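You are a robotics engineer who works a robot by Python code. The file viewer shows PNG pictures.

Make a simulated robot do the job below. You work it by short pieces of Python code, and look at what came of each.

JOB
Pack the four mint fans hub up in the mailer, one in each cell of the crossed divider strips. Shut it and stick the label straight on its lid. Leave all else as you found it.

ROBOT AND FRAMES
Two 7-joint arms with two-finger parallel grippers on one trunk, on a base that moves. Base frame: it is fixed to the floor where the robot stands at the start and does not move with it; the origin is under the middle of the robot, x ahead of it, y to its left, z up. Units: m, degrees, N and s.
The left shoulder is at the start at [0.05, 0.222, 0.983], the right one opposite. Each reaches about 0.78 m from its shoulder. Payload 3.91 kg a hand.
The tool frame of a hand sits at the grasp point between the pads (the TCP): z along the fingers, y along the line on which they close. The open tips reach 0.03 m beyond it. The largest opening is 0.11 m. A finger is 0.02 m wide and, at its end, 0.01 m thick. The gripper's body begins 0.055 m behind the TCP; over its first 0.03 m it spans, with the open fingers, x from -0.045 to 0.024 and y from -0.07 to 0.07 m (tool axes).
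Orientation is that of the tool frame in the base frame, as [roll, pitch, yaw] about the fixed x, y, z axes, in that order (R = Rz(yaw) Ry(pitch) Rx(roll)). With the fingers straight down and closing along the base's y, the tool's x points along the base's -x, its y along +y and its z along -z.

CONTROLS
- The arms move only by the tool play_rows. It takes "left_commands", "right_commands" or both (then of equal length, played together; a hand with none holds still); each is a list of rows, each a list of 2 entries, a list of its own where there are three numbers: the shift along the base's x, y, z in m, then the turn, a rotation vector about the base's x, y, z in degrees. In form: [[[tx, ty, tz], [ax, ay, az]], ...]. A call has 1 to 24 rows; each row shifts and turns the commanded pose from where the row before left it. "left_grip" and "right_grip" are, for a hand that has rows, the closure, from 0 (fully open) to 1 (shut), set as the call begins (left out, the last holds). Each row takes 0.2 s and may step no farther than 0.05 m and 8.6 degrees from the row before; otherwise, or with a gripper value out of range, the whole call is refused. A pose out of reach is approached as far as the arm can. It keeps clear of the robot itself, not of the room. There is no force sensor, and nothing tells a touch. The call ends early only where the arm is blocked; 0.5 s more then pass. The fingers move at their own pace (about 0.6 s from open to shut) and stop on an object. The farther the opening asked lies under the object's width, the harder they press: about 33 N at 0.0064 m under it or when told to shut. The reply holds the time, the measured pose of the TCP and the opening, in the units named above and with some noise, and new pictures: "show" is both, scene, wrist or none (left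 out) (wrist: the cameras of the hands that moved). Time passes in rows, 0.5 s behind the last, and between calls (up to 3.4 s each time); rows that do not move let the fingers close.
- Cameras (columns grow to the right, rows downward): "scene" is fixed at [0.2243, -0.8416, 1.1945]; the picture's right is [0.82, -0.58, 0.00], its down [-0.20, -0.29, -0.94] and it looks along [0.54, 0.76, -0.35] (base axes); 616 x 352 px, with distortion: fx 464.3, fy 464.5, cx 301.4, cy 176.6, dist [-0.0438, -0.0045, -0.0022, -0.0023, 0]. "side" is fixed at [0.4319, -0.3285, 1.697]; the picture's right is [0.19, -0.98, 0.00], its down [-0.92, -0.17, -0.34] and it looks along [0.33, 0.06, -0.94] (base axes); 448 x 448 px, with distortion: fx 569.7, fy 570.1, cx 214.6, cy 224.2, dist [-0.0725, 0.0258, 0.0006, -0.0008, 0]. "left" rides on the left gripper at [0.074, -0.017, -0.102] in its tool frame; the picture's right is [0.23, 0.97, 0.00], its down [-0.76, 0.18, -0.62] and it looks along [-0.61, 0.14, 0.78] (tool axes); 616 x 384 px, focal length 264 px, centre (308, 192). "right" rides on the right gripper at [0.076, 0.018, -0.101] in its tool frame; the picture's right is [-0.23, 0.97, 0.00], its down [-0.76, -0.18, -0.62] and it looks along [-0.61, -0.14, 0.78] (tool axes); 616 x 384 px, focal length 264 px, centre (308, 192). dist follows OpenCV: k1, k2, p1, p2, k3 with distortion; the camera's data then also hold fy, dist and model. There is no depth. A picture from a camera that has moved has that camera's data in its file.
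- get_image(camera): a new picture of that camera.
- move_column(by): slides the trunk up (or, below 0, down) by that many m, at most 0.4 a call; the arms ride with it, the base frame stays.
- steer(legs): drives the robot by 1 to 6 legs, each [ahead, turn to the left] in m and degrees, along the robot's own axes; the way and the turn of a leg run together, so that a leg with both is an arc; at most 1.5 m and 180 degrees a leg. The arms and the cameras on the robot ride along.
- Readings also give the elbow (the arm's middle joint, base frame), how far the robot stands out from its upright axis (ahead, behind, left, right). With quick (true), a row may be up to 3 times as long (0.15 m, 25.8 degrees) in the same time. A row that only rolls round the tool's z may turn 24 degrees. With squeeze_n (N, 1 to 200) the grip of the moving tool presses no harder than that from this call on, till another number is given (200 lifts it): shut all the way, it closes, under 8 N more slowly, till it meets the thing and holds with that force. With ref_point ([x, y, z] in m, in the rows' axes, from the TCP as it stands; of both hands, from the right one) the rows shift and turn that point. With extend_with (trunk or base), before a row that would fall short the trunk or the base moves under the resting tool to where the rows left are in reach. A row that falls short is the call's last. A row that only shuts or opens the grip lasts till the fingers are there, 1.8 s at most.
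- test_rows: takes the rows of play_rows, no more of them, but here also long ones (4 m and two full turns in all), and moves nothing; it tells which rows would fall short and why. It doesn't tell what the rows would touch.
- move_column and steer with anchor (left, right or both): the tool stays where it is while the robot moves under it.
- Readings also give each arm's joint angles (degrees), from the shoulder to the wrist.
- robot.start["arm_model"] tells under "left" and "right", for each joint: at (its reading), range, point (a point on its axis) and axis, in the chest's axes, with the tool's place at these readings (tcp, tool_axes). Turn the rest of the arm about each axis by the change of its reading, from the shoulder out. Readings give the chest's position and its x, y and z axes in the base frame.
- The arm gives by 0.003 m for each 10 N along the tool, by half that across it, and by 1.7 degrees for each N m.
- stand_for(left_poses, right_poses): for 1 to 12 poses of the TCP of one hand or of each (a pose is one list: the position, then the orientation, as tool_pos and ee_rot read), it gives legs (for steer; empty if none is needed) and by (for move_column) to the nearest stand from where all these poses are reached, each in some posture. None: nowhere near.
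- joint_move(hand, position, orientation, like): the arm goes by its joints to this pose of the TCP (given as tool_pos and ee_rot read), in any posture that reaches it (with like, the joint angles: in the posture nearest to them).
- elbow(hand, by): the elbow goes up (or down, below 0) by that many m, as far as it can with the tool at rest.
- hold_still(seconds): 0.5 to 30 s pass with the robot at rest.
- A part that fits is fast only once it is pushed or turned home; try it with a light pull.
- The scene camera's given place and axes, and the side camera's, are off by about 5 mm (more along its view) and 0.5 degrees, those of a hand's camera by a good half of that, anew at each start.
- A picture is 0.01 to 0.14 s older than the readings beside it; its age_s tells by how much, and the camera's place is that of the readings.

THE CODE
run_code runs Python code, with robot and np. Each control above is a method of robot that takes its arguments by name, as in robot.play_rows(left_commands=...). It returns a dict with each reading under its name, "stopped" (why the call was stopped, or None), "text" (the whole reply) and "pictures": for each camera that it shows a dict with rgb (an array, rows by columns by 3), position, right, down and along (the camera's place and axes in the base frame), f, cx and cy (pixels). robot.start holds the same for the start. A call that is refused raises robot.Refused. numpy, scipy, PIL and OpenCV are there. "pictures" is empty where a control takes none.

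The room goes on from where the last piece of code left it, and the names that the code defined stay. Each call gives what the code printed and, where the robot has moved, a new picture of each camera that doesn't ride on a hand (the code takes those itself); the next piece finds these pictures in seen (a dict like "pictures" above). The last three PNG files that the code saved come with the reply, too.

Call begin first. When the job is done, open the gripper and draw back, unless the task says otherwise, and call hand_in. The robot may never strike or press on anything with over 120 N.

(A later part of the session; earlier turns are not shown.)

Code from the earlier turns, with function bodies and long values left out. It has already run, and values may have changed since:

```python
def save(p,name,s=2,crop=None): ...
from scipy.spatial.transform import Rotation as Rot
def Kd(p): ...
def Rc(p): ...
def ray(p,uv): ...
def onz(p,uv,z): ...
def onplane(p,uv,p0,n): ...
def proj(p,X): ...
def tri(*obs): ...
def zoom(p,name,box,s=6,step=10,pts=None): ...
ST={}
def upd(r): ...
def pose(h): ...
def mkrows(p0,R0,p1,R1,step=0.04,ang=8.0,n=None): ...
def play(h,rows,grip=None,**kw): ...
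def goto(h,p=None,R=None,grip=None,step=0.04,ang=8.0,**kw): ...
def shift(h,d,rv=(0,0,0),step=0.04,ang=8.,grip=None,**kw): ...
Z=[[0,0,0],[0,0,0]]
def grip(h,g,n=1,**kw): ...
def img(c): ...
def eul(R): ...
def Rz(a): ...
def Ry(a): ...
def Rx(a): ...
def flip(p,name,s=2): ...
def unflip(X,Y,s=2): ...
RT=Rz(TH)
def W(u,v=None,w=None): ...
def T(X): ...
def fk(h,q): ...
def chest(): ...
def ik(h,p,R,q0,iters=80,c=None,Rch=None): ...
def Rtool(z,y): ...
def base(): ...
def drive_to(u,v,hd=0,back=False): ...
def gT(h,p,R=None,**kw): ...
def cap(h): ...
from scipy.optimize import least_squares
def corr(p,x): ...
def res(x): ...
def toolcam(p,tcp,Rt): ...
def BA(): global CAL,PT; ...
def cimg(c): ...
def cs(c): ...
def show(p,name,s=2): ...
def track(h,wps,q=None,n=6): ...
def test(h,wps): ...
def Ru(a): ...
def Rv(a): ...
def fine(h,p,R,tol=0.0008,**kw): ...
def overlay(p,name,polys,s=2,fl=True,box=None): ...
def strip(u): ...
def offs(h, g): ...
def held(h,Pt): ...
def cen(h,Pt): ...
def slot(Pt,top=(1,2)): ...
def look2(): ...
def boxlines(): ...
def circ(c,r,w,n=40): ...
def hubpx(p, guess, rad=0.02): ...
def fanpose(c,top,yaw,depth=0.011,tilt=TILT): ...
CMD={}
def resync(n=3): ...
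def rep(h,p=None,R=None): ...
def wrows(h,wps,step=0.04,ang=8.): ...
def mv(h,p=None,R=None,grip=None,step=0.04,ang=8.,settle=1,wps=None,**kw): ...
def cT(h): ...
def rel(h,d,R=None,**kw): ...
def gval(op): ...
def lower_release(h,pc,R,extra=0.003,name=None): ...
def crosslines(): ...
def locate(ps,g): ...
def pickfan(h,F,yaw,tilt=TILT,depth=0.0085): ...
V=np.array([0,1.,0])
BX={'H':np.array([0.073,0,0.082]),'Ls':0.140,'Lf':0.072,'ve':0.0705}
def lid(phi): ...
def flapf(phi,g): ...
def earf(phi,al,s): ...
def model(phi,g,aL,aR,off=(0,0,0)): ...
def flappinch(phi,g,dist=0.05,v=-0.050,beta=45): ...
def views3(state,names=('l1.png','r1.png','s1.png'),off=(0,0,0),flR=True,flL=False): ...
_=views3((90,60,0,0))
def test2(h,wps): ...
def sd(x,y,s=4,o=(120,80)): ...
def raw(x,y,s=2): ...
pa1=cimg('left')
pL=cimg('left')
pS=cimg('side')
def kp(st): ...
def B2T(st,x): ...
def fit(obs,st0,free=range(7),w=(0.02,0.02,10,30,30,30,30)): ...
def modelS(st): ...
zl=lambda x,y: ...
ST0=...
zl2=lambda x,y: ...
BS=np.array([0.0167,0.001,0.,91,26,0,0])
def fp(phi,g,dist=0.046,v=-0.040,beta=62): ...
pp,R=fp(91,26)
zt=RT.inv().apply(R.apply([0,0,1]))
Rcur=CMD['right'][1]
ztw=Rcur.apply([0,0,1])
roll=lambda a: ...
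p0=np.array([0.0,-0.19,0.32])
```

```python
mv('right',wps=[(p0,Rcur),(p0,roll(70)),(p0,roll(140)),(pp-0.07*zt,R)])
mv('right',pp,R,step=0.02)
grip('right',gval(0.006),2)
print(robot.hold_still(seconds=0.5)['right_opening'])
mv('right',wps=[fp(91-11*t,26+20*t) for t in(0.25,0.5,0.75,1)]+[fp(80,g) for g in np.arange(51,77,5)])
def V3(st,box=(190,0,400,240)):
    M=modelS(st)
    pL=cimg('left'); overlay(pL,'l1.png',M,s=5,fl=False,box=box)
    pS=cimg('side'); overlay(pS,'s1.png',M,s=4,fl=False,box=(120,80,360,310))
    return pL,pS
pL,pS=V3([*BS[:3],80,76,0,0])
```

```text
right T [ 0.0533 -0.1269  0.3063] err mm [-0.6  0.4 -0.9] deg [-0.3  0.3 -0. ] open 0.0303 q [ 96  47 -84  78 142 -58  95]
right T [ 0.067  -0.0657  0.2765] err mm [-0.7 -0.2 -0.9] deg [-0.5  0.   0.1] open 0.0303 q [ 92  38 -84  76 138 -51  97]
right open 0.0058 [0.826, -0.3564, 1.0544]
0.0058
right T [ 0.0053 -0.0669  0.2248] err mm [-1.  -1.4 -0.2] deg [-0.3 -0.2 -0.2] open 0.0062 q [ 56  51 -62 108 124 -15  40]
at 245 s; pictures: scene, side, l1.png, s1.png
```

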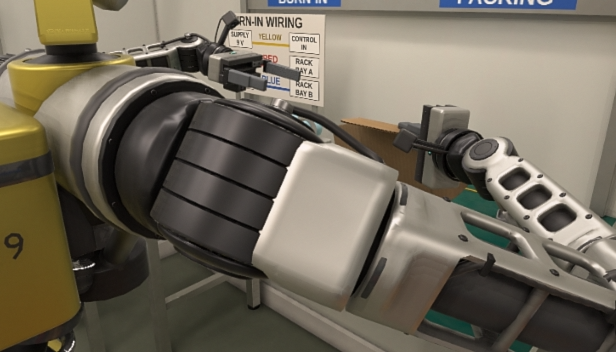

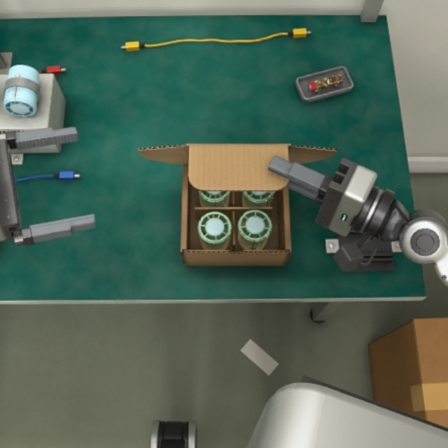

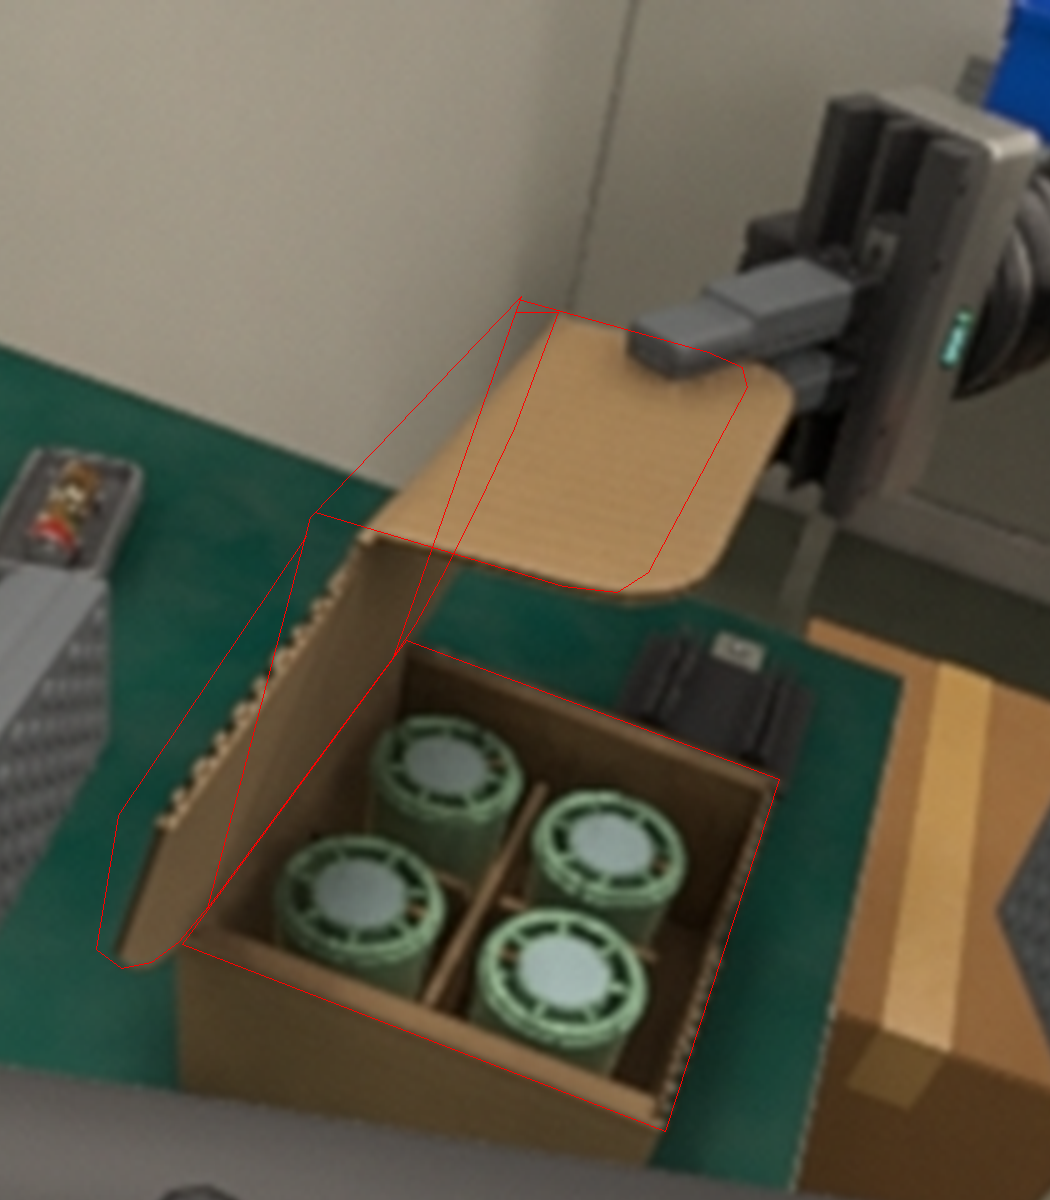

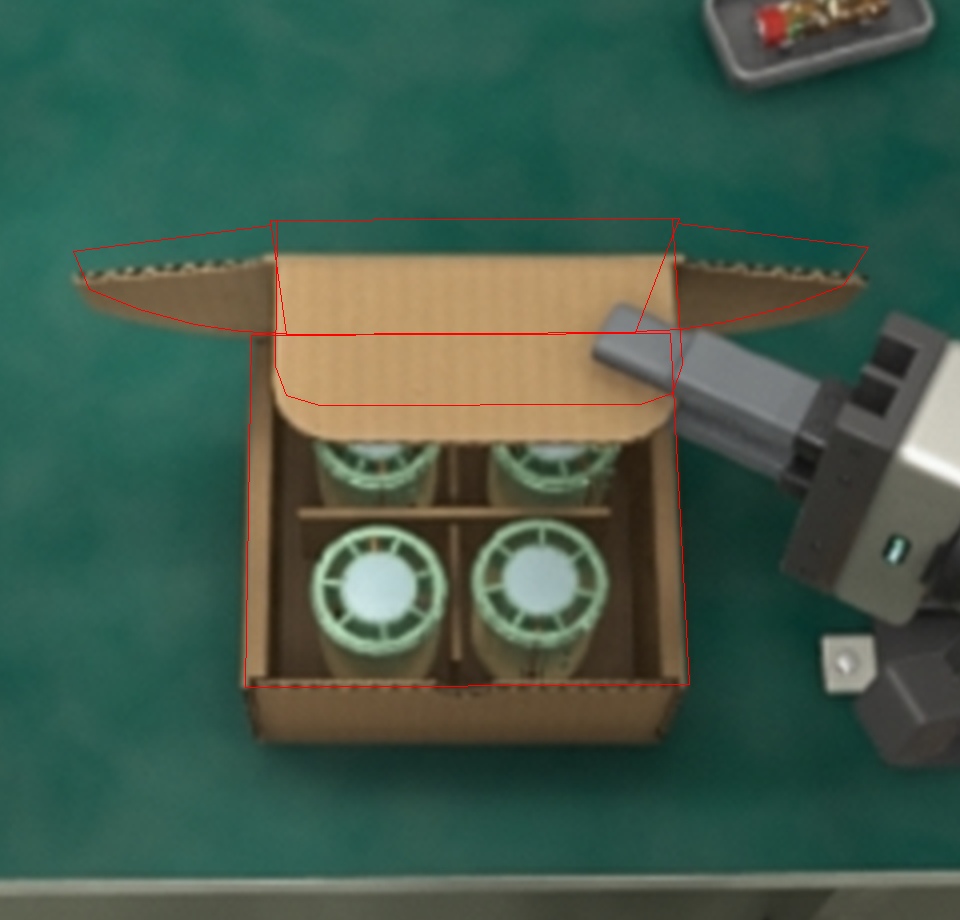

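```python
wp=[fp(78-6*t,78+32*t) for t in np.linspace(0,1,9)]
test2('right',wp); track('right',wp[4::4],n=12)
mv('right',wps=wp)
print(T(ST['right_elbow']))
pL,pS=V3([*BS[:3],72,105,0,0])
```

```text
every row is in reach
right [-0.0026 -0.0655  0.1986] [ 30.  38. -36. 104. 128. -26.  -0.] err 0.0 elbow [-0.32 -0.39  0.11]
right [-0.0002 -0.0655  0.1791] [ 23.  25. -24.  95. 131. -41. -30.] err 0.0002 elbow [-0.33 -0.34  0.06]
right T [-0.0019 -0.0652  0.18  ] err mm [-1.7  0.3  0.9] deg [ 0.4 -0.2 -0.1] open 0.007 q [ 22  26 -24  95 132 -41 -31]
[-0.3336 -0.3406  0.0675]
at 248 s; pictures: scene, side, l1.png, s1.png
```

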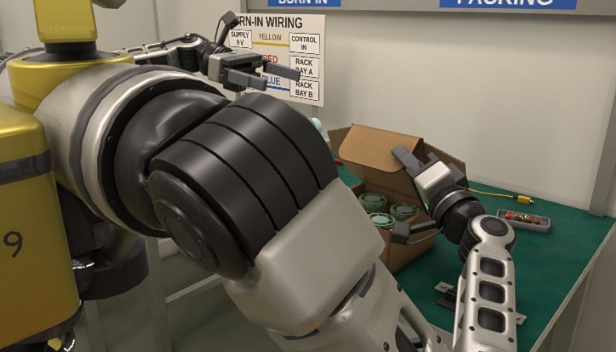

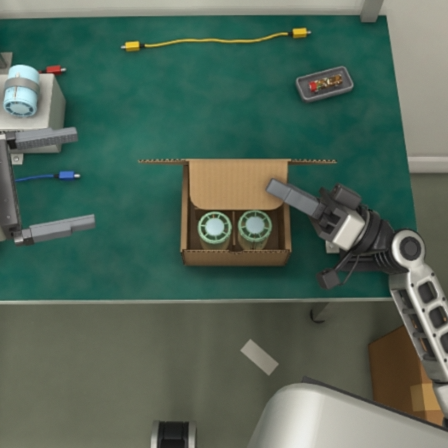

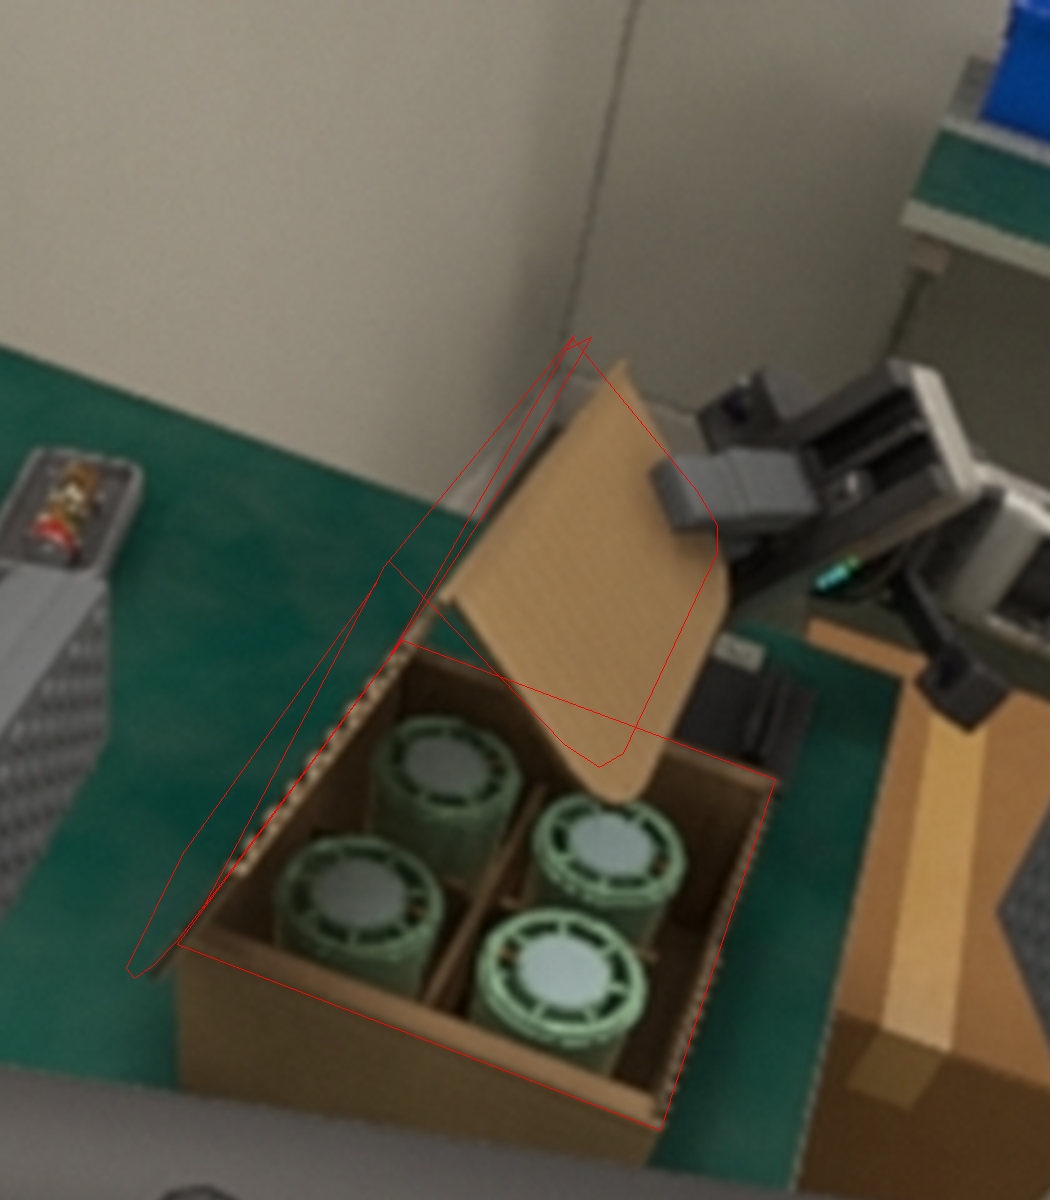

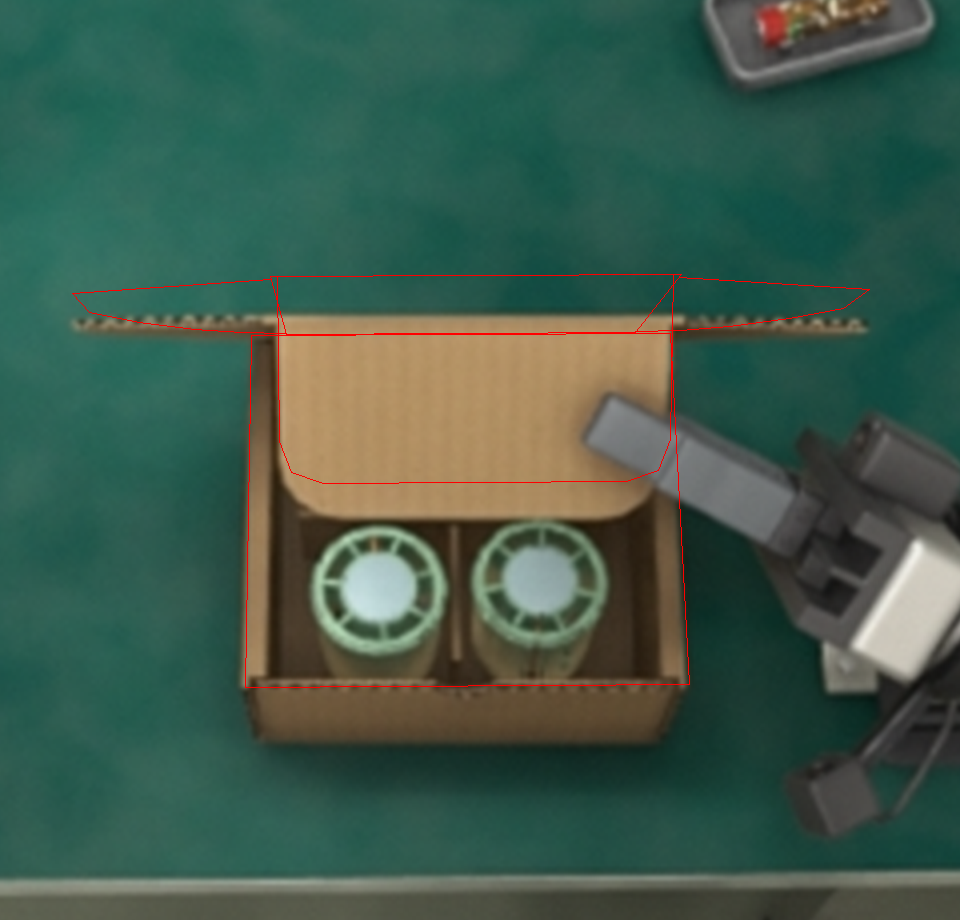

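```python
s=fit([(pL,{'lidL':zl(447,597),'lidR':zl(622,362),'flapL':zl(632,797),'earL':zl(235,872)}),(pS,{'lidL':sd(268,318),'flapC':sd(475,519),'earR':sd(867,326)})],[*BS[:3],66,105,0,0],free=[3,4])
mv('right',wps=[fp(72+12*t,110-28*t) for t in np.linspace(0,1,7)[1:]])
grip('right',gval(0.035),2)
rel('right',[0,-0.06,0.0],step=0.02)
pL,pS=V3([*BS[:3],85,80,0,0])
```

```text
state [  0.0167   0.001    0.      66.2701 106.769    0.       0.    ] max res 3.1
right T [ 0.0145 -0.0649  0.2238] err mm [-1.5  0.6 -0.5] deg [-0.3 -0.  -0.4] open 0.006 q [ 53  48 -57 105 124 -17  37]
right open 0.0352 [0.7743, -0.3658, 1.0014]
right T [ 0.0136 -0.1258  0.2234] err mm [-2.3 -0.3 -0.9] deg [-0.3 -0.  -0.4] open 0.0352 q [ 44  54 -46 104 133 -27  27]
at 251 s; pictures: scene, side, l1.png, s1.png
```

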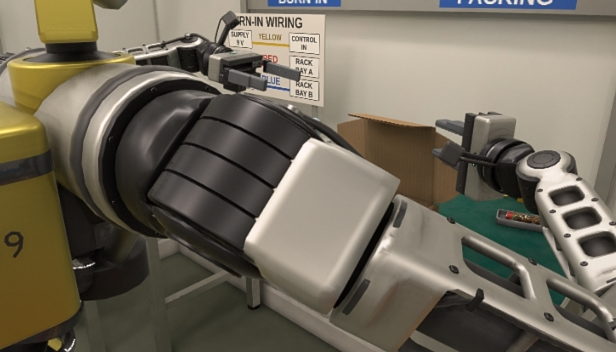

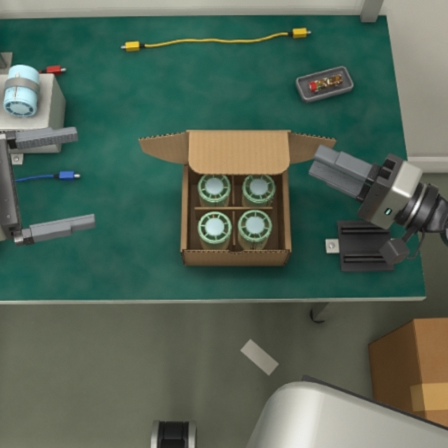

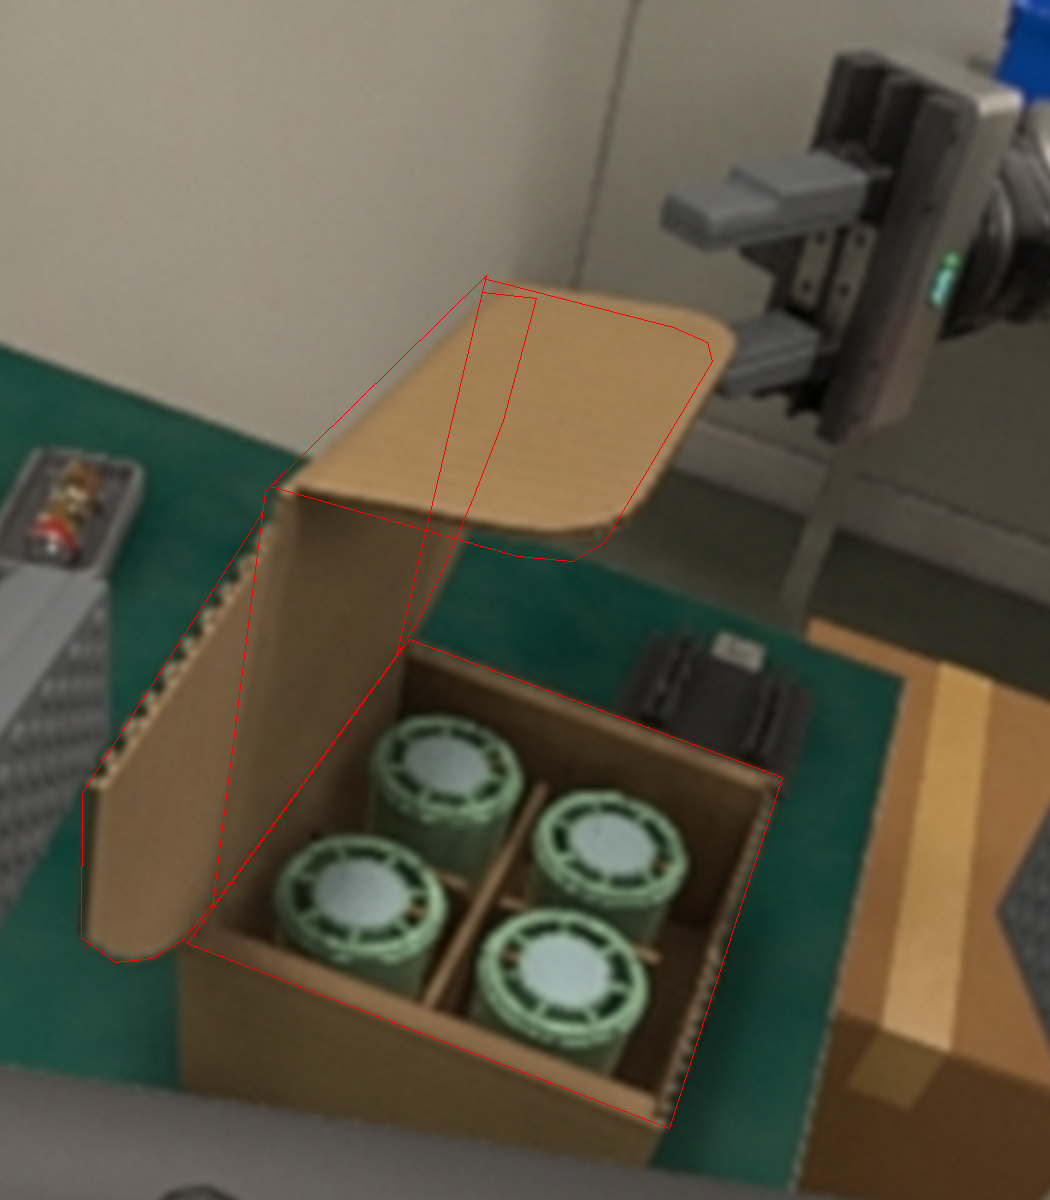

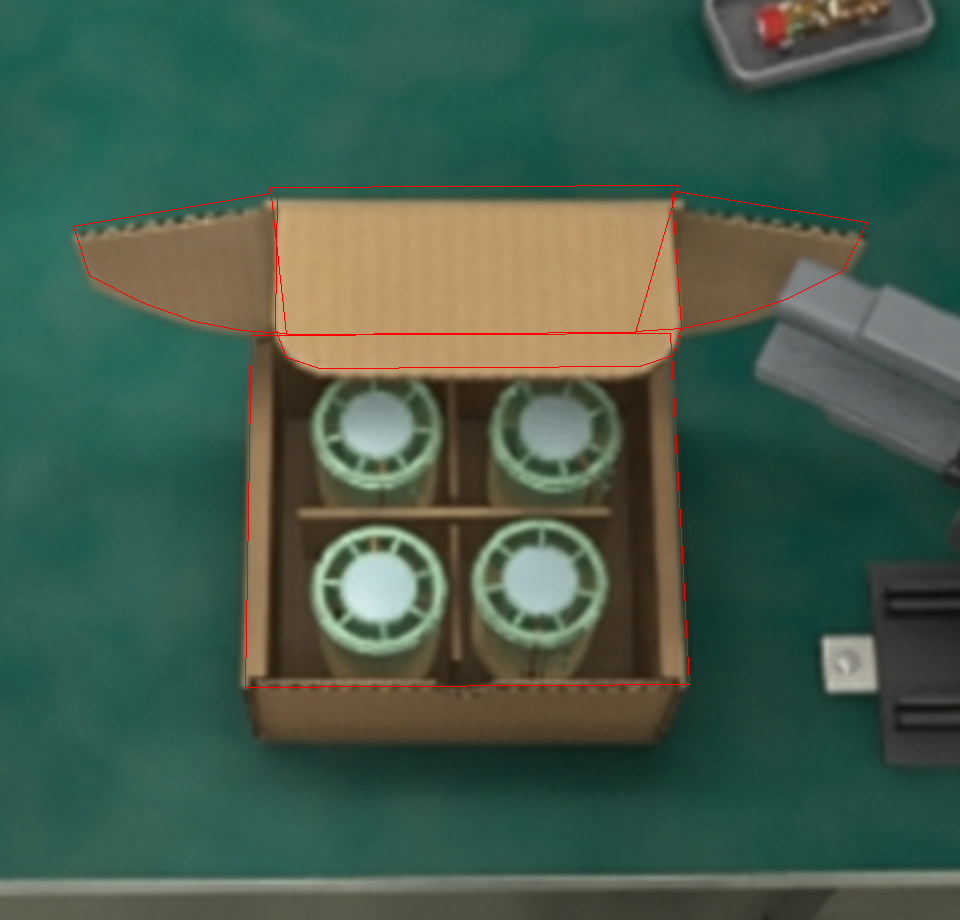

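```python
BS=fit([(pL,{'lidL':zl(285,487),'flapL':zl(605,522),'flapR':zl(733,338),'earL':zl(97,782),'earL2':zl(92,935)}),(pS,{'lidL':sd(268,204),'flapC':sd(475,378),'earR':sd(865,240),'earL':sd(77,236)})],[*BS[:3],83,71,0,0],free=[3,4])
def ep(phi,al,s,sp=0.086,e_=0.046,beta=35):
    o,d,e,n=earf(phi,al,s); b=np.radians(beta); z=-e*np.cos(b)-d*np.sin(b); x=-e*np.sin(b)+d*np.cos(b)
    return B2T(BS,o+d*sp+e*e_-0.03*z),Rz(BS[2])*Rtool(z,np.cross(z,x))
def mv2(wl,wr,gl=None,gr=None,step=0.04,ang=8.,settle=1,dry=False,**kw):
    cur={h:CMD[h] for h in CMD}; rows={'left':[],'right':[]}
    for a,b in zip(wl,wr):
        tg={h:(cur[h][0] if w[0] is None else W(w[0]),cur[h][1] if w[1] is None else w[1]) for h,w in(('left',a),('right',b))}
        n=max(len(mkrows(*cur[h],*tg[h],step,ang)) for h in tg)
        for h in tg: rows[h]+=mkrows(*cur[h],*tg[h],n=n)
        cur=tg
    if dry:
        print(robot.test_rows(left_commands=rows['left'],right_commands=rows['right'])['text']); return
    for h in rows: rows[h]+=[Z]*settle
    for i in range(0,len(rows['left']),24):
        a=dict(left_commands=rows['left'][i:i+24],right_commands=rows['right'][i:i+24])
        if gl is not None: a['left_grip']=float(gl)
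        if gr is not None: a['right_grip']=float(gr)
        r=upd(robot.play_rows(**a,**kw))
        if r.get('stopped') or 'short' in r['text']:
            print(r['text']); resync(1); raise RuntimeError('stopped')
    CMD.update(cur); rep('left'); rep('right'); return r
def back(w,d):
    return w[0]-d*RT.inv().apply(w[1].apply([0,0,1])),w[1]
ph=BS[3]
WL=[back(ep(ph,0,1),0.06)]+[ep(ph,a,1) for a in(0,30,60,85)]
WR=[back(ep(ph,0,-1),0.06)]+[ep(ph,a,-1) for a in(0,30,60,85)]
track('left',WL); track('right',WR)
mv2(WL,WR,step=1,ang=100,dry=True)
print(cT('left'),cT('right'))
```

```text
state [ 0.0167  0.001   0.     83.4163 73.3271  0.      0.    ] max res 3.6
left [0.0749 0.1912 0.2187] [ 84.  43. -74.  61. -49.  77. -78.] err 0.0 elbow [-0.22  0.41  0.29]
left [0.0789 0.1421 0.1845] [ 80.  39. -75.  63. -50.  70. -77.] err 0.0001 elbow [-0.21  0.39  0.27]
left [0.0438 0.1326 0.1805] [ 84.  56. -88. 100. -75.  31. -28.] err 0.0001 elbow [-0.26  0.46  0.29]
left [0.0182 0.1068 0.1775] [  79.   52.  -86.  121. -147.   49.   57.] err 0.0001 elbow [-0.25  0.45  0.27]
left [0.009  0.0777 0.1765] [  76.   35.  -84.  121. -162.   84.   81.] err 0.0 elbow [-0.2   0.38  0.25]
right [ 0.0749 -0.1892  0.2187] [ 86.  41. -77.  59. 134. -78. 100.] err 0.0001 elbow [-0.22 -0.4   0.3 ]
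right [ 0.0789 -0.1401  0.1845] [ 82.  37. -78.  61. 133. -70. 101.] err 0.0001 elbow [-0.21 -0.39  0.28]
right [ 0.0438 -0.1306  0.1805] [ 88.  54. -92.  99. 109. -30. 148.] err 0.0001 elbow [-0.27 -0.45  0.3 ]
right [ 0.0182 -0.1048  0.1775] [ 125.   38. -145.  104.  127.    5.  171.] err 0.0832 elbow [-0.25 -0.4   0.43]
right [ 0.009  -0.0757  0.1765] [ 111.   36. -145.  123.  162.   60.  138.] err 0.1231 elbow [-0.22 -0.39  0.38]
right hand would fall short: row 5 (row 5: the arm would meet the robot's body; short by 0.016 m and 13.0 degrees; another posture of the arm reaches the last pose; with extend_with the robot looks for a place from which the rows are in reach)
[-0.03  0.22  0.29] [ 0.0159 -0.1255  0.2243]
at 251 s; pictures: scene, side
```

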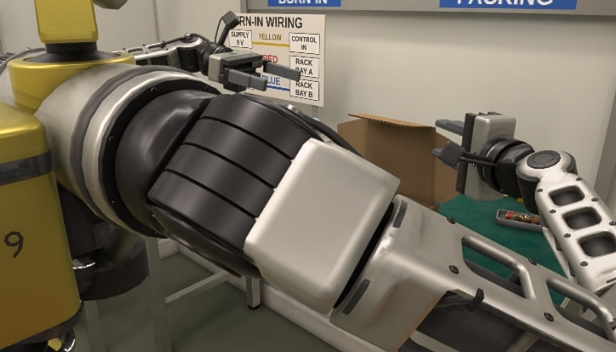

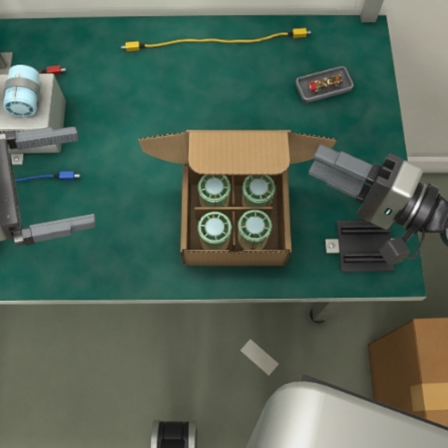

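```python
def flipz(w): return w[0],w[1]*Rz(180)
epL=lambda ph,a: ep(ph,a,1); epR=lambda ph,a: flipz(ep(ph,a,-1))
WL=[([0.0,0.25,0.27],None),back(epL(ph,0),0.07)]; WR=[([0.02,-0.21,0.26],None),back(epR(ph,0),0.07)]
track('right',[back(epR(ph,0),0.06)]+[epR(ph,a) for a in(0,30,60,85)])
mv2(WL,WR,gl=gval(0.03),gr=gval(0.03))
mv2([epL(ph,0)],[epR(ph,0)],step=0.02)
mv2([epL(ph-2,a) for a in range(8,89,8)],[epR(ph-2,a) for a in range(8,89,8)],dry=True,step=1,ang=100)
def V3b(st,flL=False,flR=True):
    M=modelS(st)
    pL=cimg('left'); overlay(pL,'l1.png',M,fl=flL)
    pR=cimg('right'); overlay(pR,'r1.png',M,fl=flR)
    pS=cimg('side'); overlay(pS,'s1.png',M,s=4,fl=False,box=(120,80,360,310))
    return pL,pR,pS
pL,pR,pS=V3b(BS)
```

```text
right [ 0.0749 -0.1892  0.2187] [ 71.  35. -44.  58. 109. -89. -73.] err 0.0 elbow [-0.21 -0.38  0.24]
right [ 0.0789 -0.1401  0.1845] [ 68.  31. -46.  61. 107. -83. -72.] err 0.0001 elbow [-0.21 -0.36  0.22]
right [ 0.0438 -0.1306  0.1805] [ 55.  47. -47.  99.  87. -52. -27.] err 0.0 elbow [-0.27 -0.43  0.2 ]
right [ 0.0182 -0.1048  0.1775] [ 49.  43. -50. 120.  35. -61.  33.] err 0.0 elbow [-0.27 -0.41  0.17]
right [ 0.009  -0.0757  0.1765] [ 49.  25. -55. 121.   6. -89.  55.] err 0.0 elbow [-0.24 -0.33  0.14]
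left T [0.075  0.1997 0.2247] err mm [0.7 0.3 0.3] deg [-0.2  0.  -0.2] open 0.0295 q [ 84  43 -73  60 -48  79 -79]
right T [ 0.0728 -0.1981  0.224 ] err mm [-1.5 -0.7 -0.4] deg [ 0.4 -0.2 -0. ] open 0.0301 q [ 71  36 -43  58 109 -90 -74]
left T [0.0777 0.1435 0.1858] err mm [-1.2  1.5  1.3] deg [-0.3 -0.  -0.1] open 0.0295 q [ 80  39 -74  63 -51  70 -77]
right T [ 0.0775 -0.1396  0.1832] err mm [-1.4  0.5 -1.3] deg [ 0.2 -0.2 -0.4] open 0.0301 q [ 66  31 -44  62 106 -83 -72]
every row is in reach
at 257 s; pictures: scene, side, l1.png, r1.png, s1.png
```

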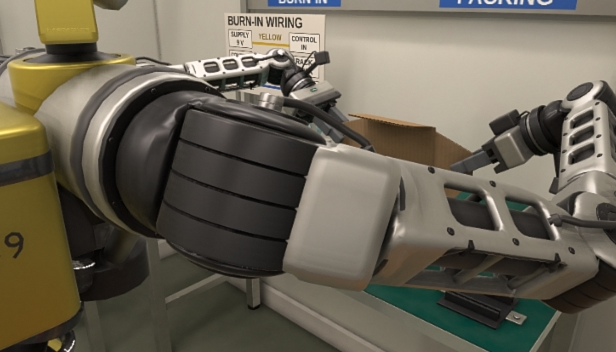

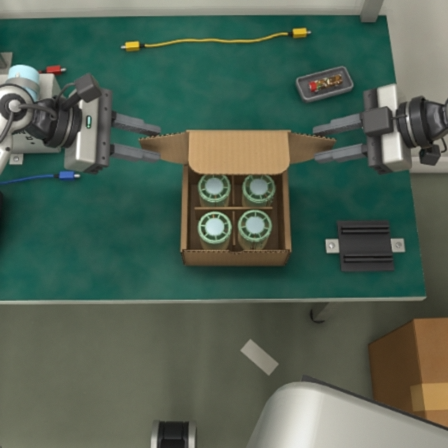

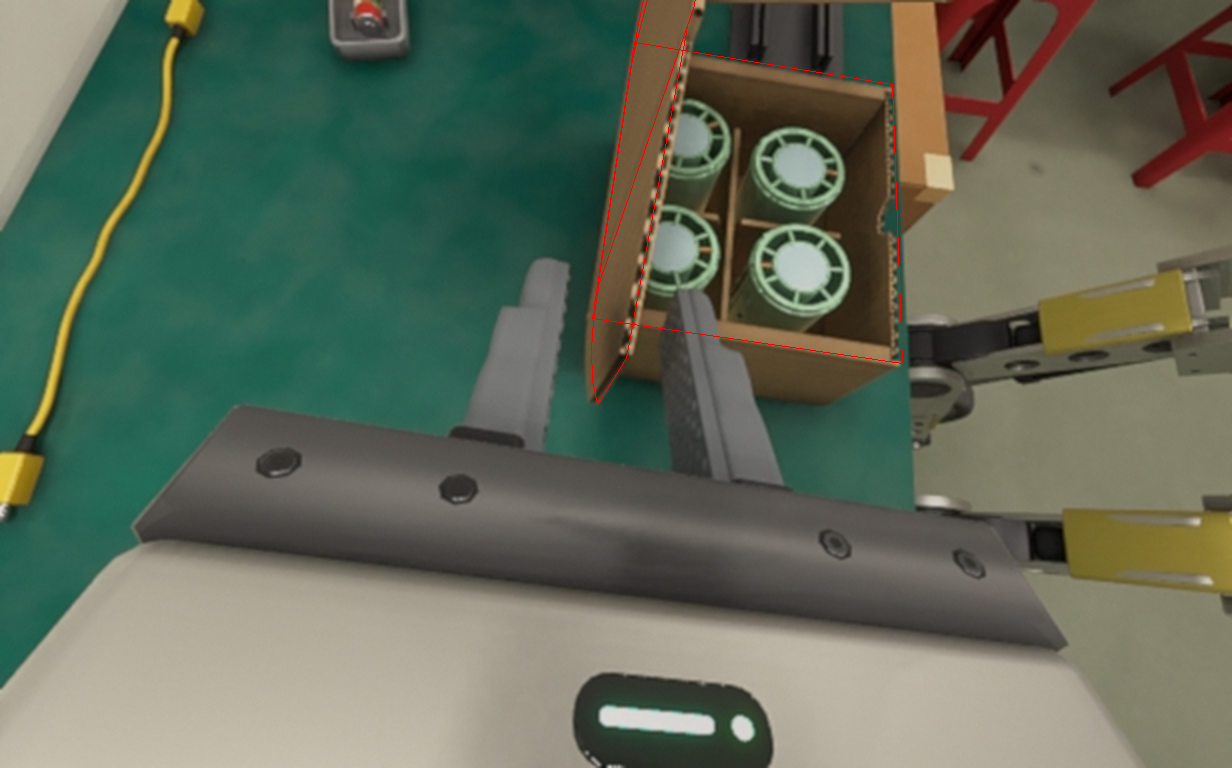

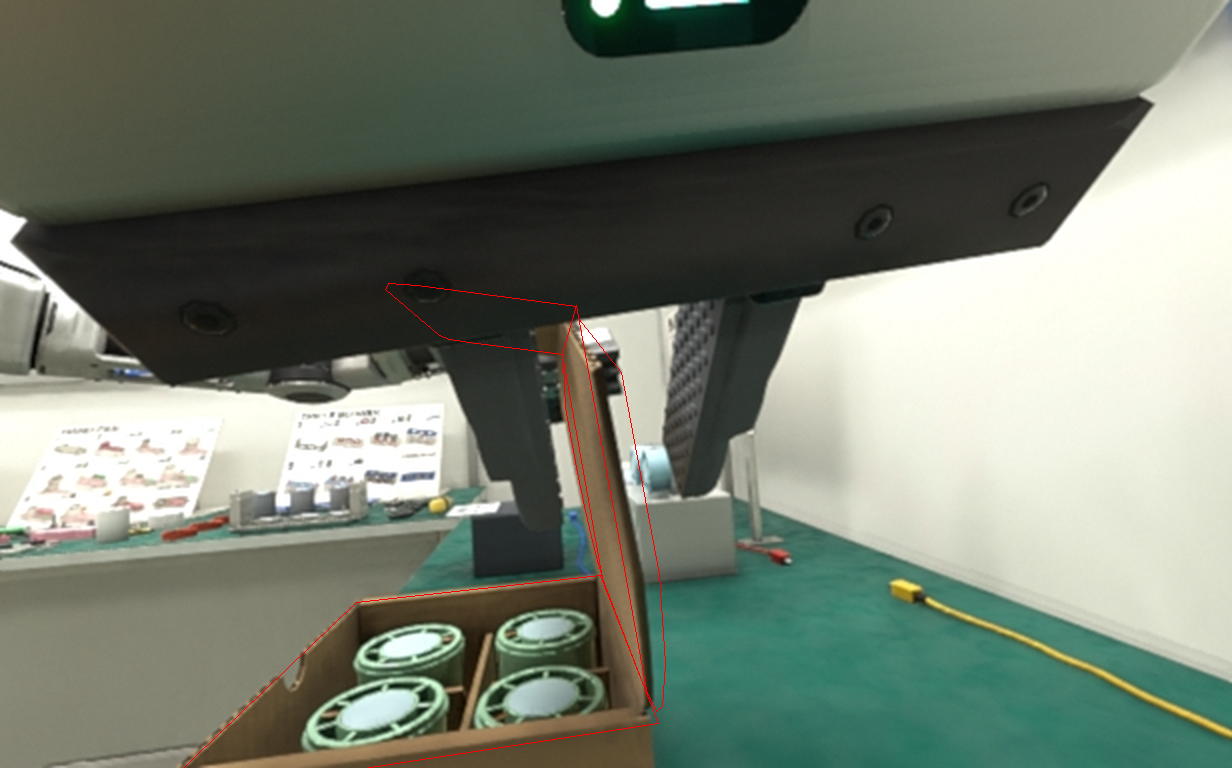

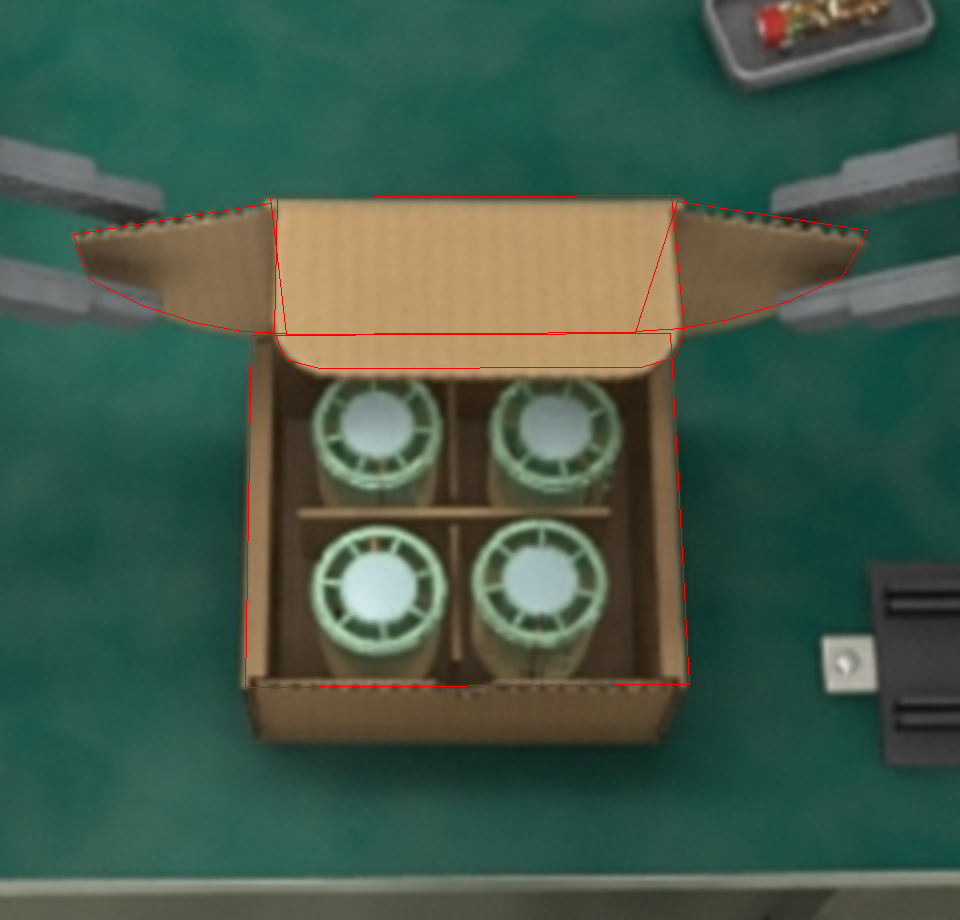

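```python
mv2([(None,None)],[(None,None)],gl=gval(0.006),gr=gval(0.006),settle=2)
mv2([epL(87,a) for a in range(0,51,5)],[epR(87,a) for a in range(0,51,5)])
pL,pR,pS=V3b([*BS[:3],87,BS[4],46,46])
```

```text
left T [0.0777 0.1435 0.1858] err mm [-1.2  1.5  1.3] deg [-0.3 -0.  -0.1] open 0.0051 q [ 80  39 -74  63 -51  70 -77]
right T [ 0.0776 -0.1398  0.1837] err mm [-1.2  0.3 -0.8] deg [ 0.2 -0.2 -0.4] open 0.0063 q [ 66  31 -44  62 106 -83 -72]
left T [0.0294 0.1184 0.1835] err mm [-1.9  1.6  1.3] deg [ 0.  -0.1 -0.1] open 0.0057 q [  89   55  -94  113 -124   34   36]
right T [ 0.0305 -0.1164  0.1815] err mm [-0.8 -1.6 -0.7] deg [ 0.1 -0.1 -0.2] open 0.0055 q [ 54  46 -50 112  56 -54  15]
at 261 s; pictures: scene, side, l1.png, r1.png, s1.png
```

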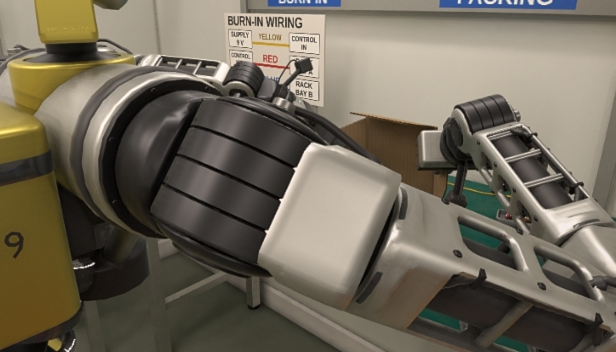

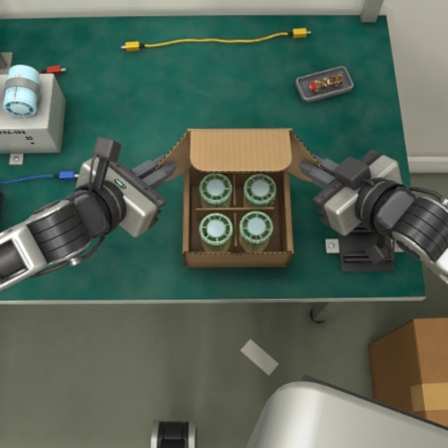

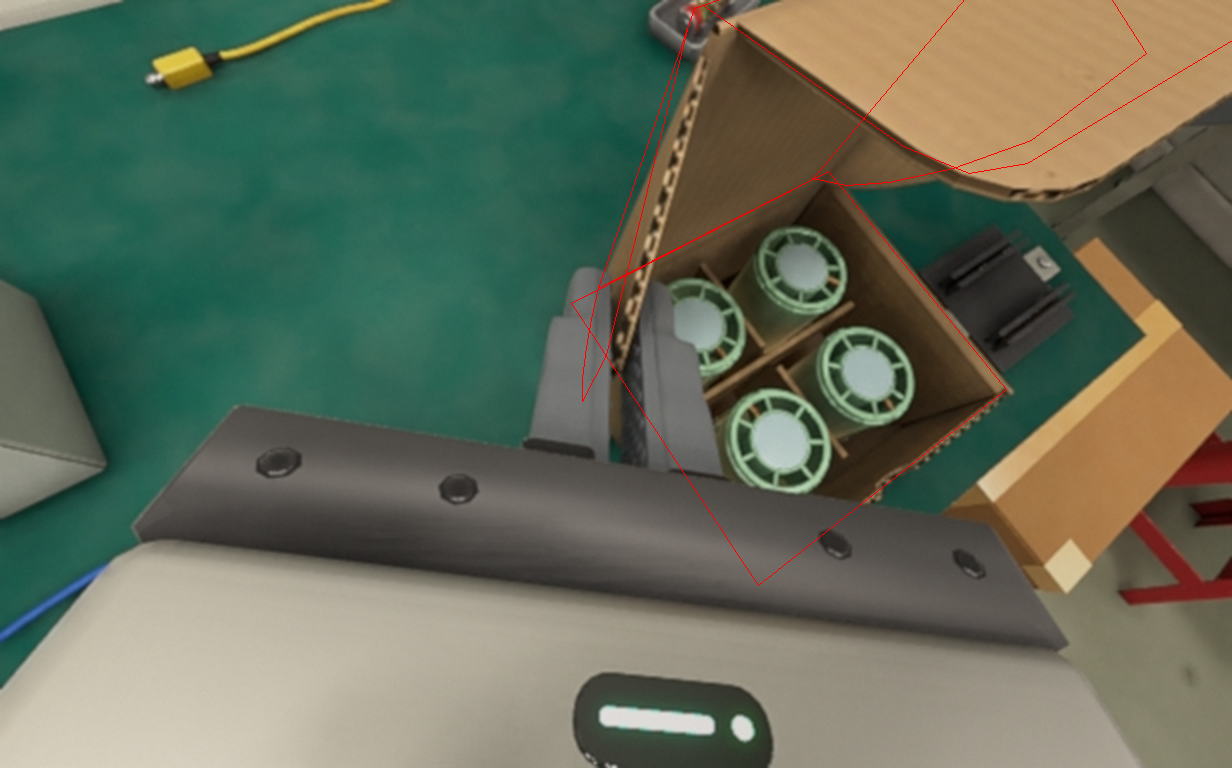

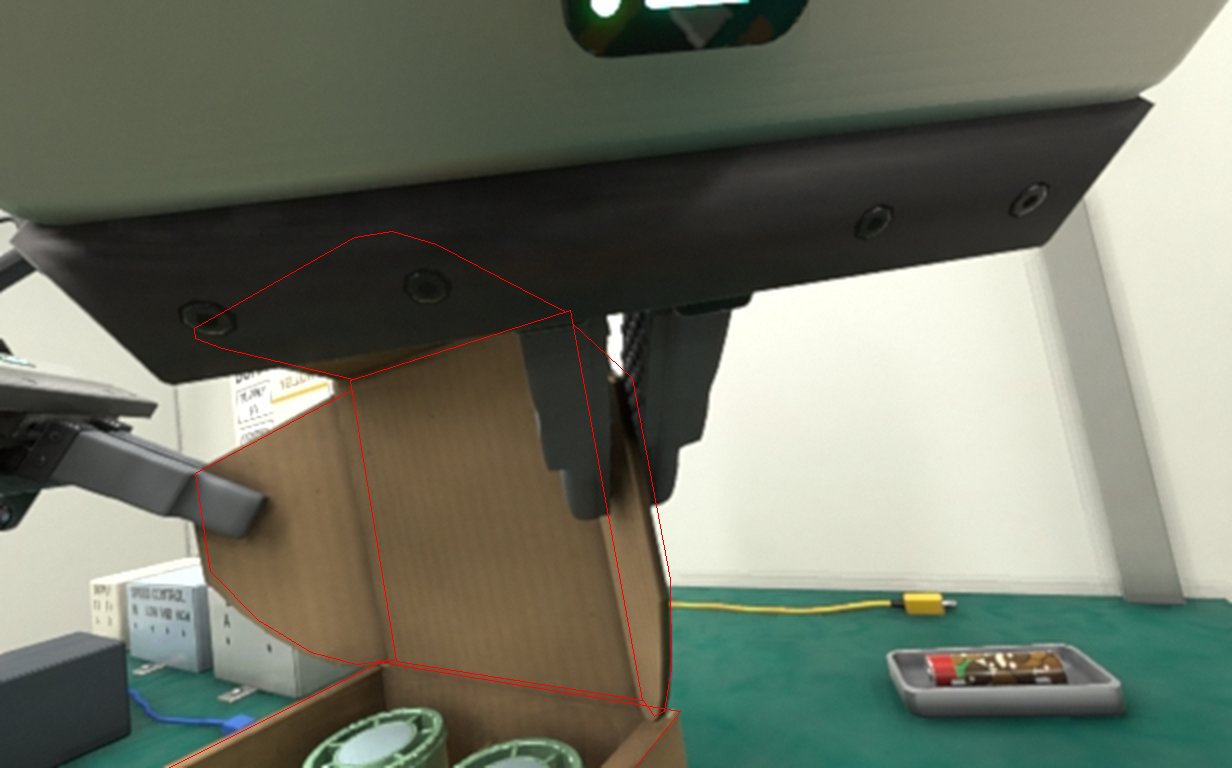

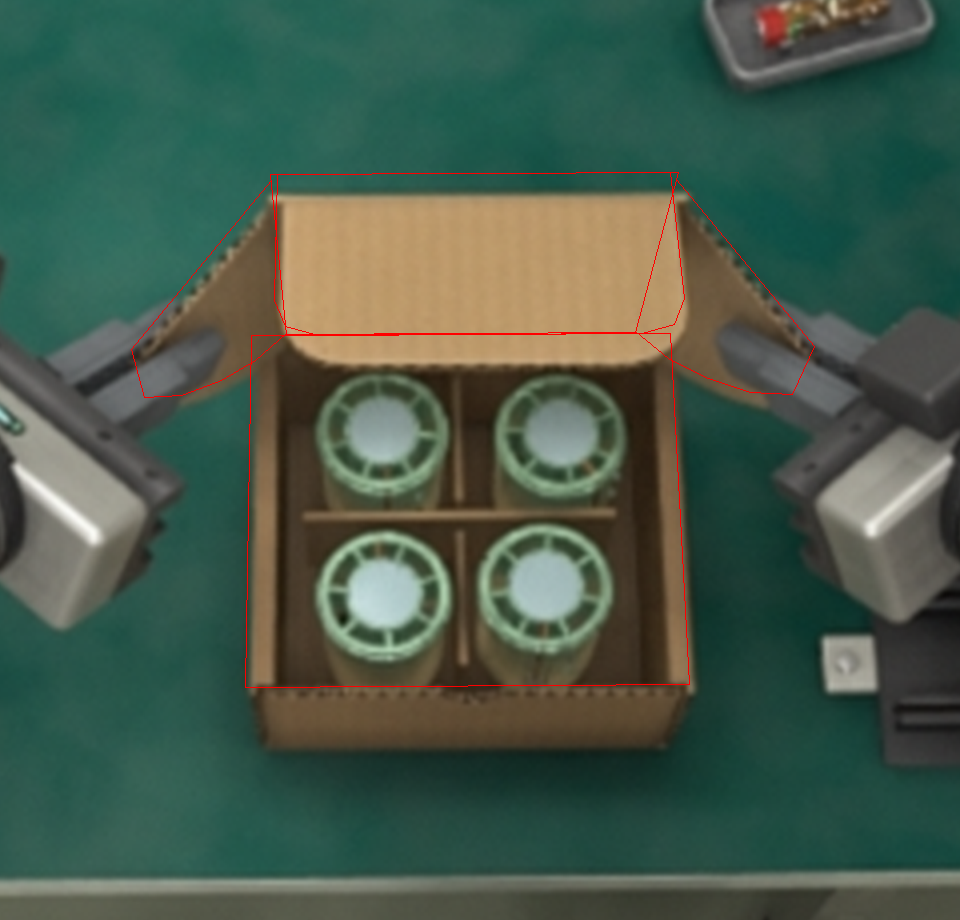

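```python
BS[0]=0.015; BS[1]=0.0
mv2([epL(86,a) for a in range(55,86,5)]+[epL(86,88)],[epR(86,a) for a in range(55,86,5)]+[epR(86,88)])
pL,pR,pS=V3b([*BS[:3],86,BS[4],86,86])
```

```text
left T [0.0114 0.0751 0.1806] err mm [-0.1  2.1  0.6] deg [ 0.2 -0.1 -0.4] open 0.0054 q [  82   32  -88  119 -156   86   86]
right T [ 0.0106 -0.0739  0.1787] err mm [-0.9 -0.9 -1.3] deg [-0.1 -0.1 -0. ] open 0.0057 q [ 52  24 -56 119   8 -93  58]
at 263 s; pictures: scene, side, l1.png, r1.png, s1.png
```

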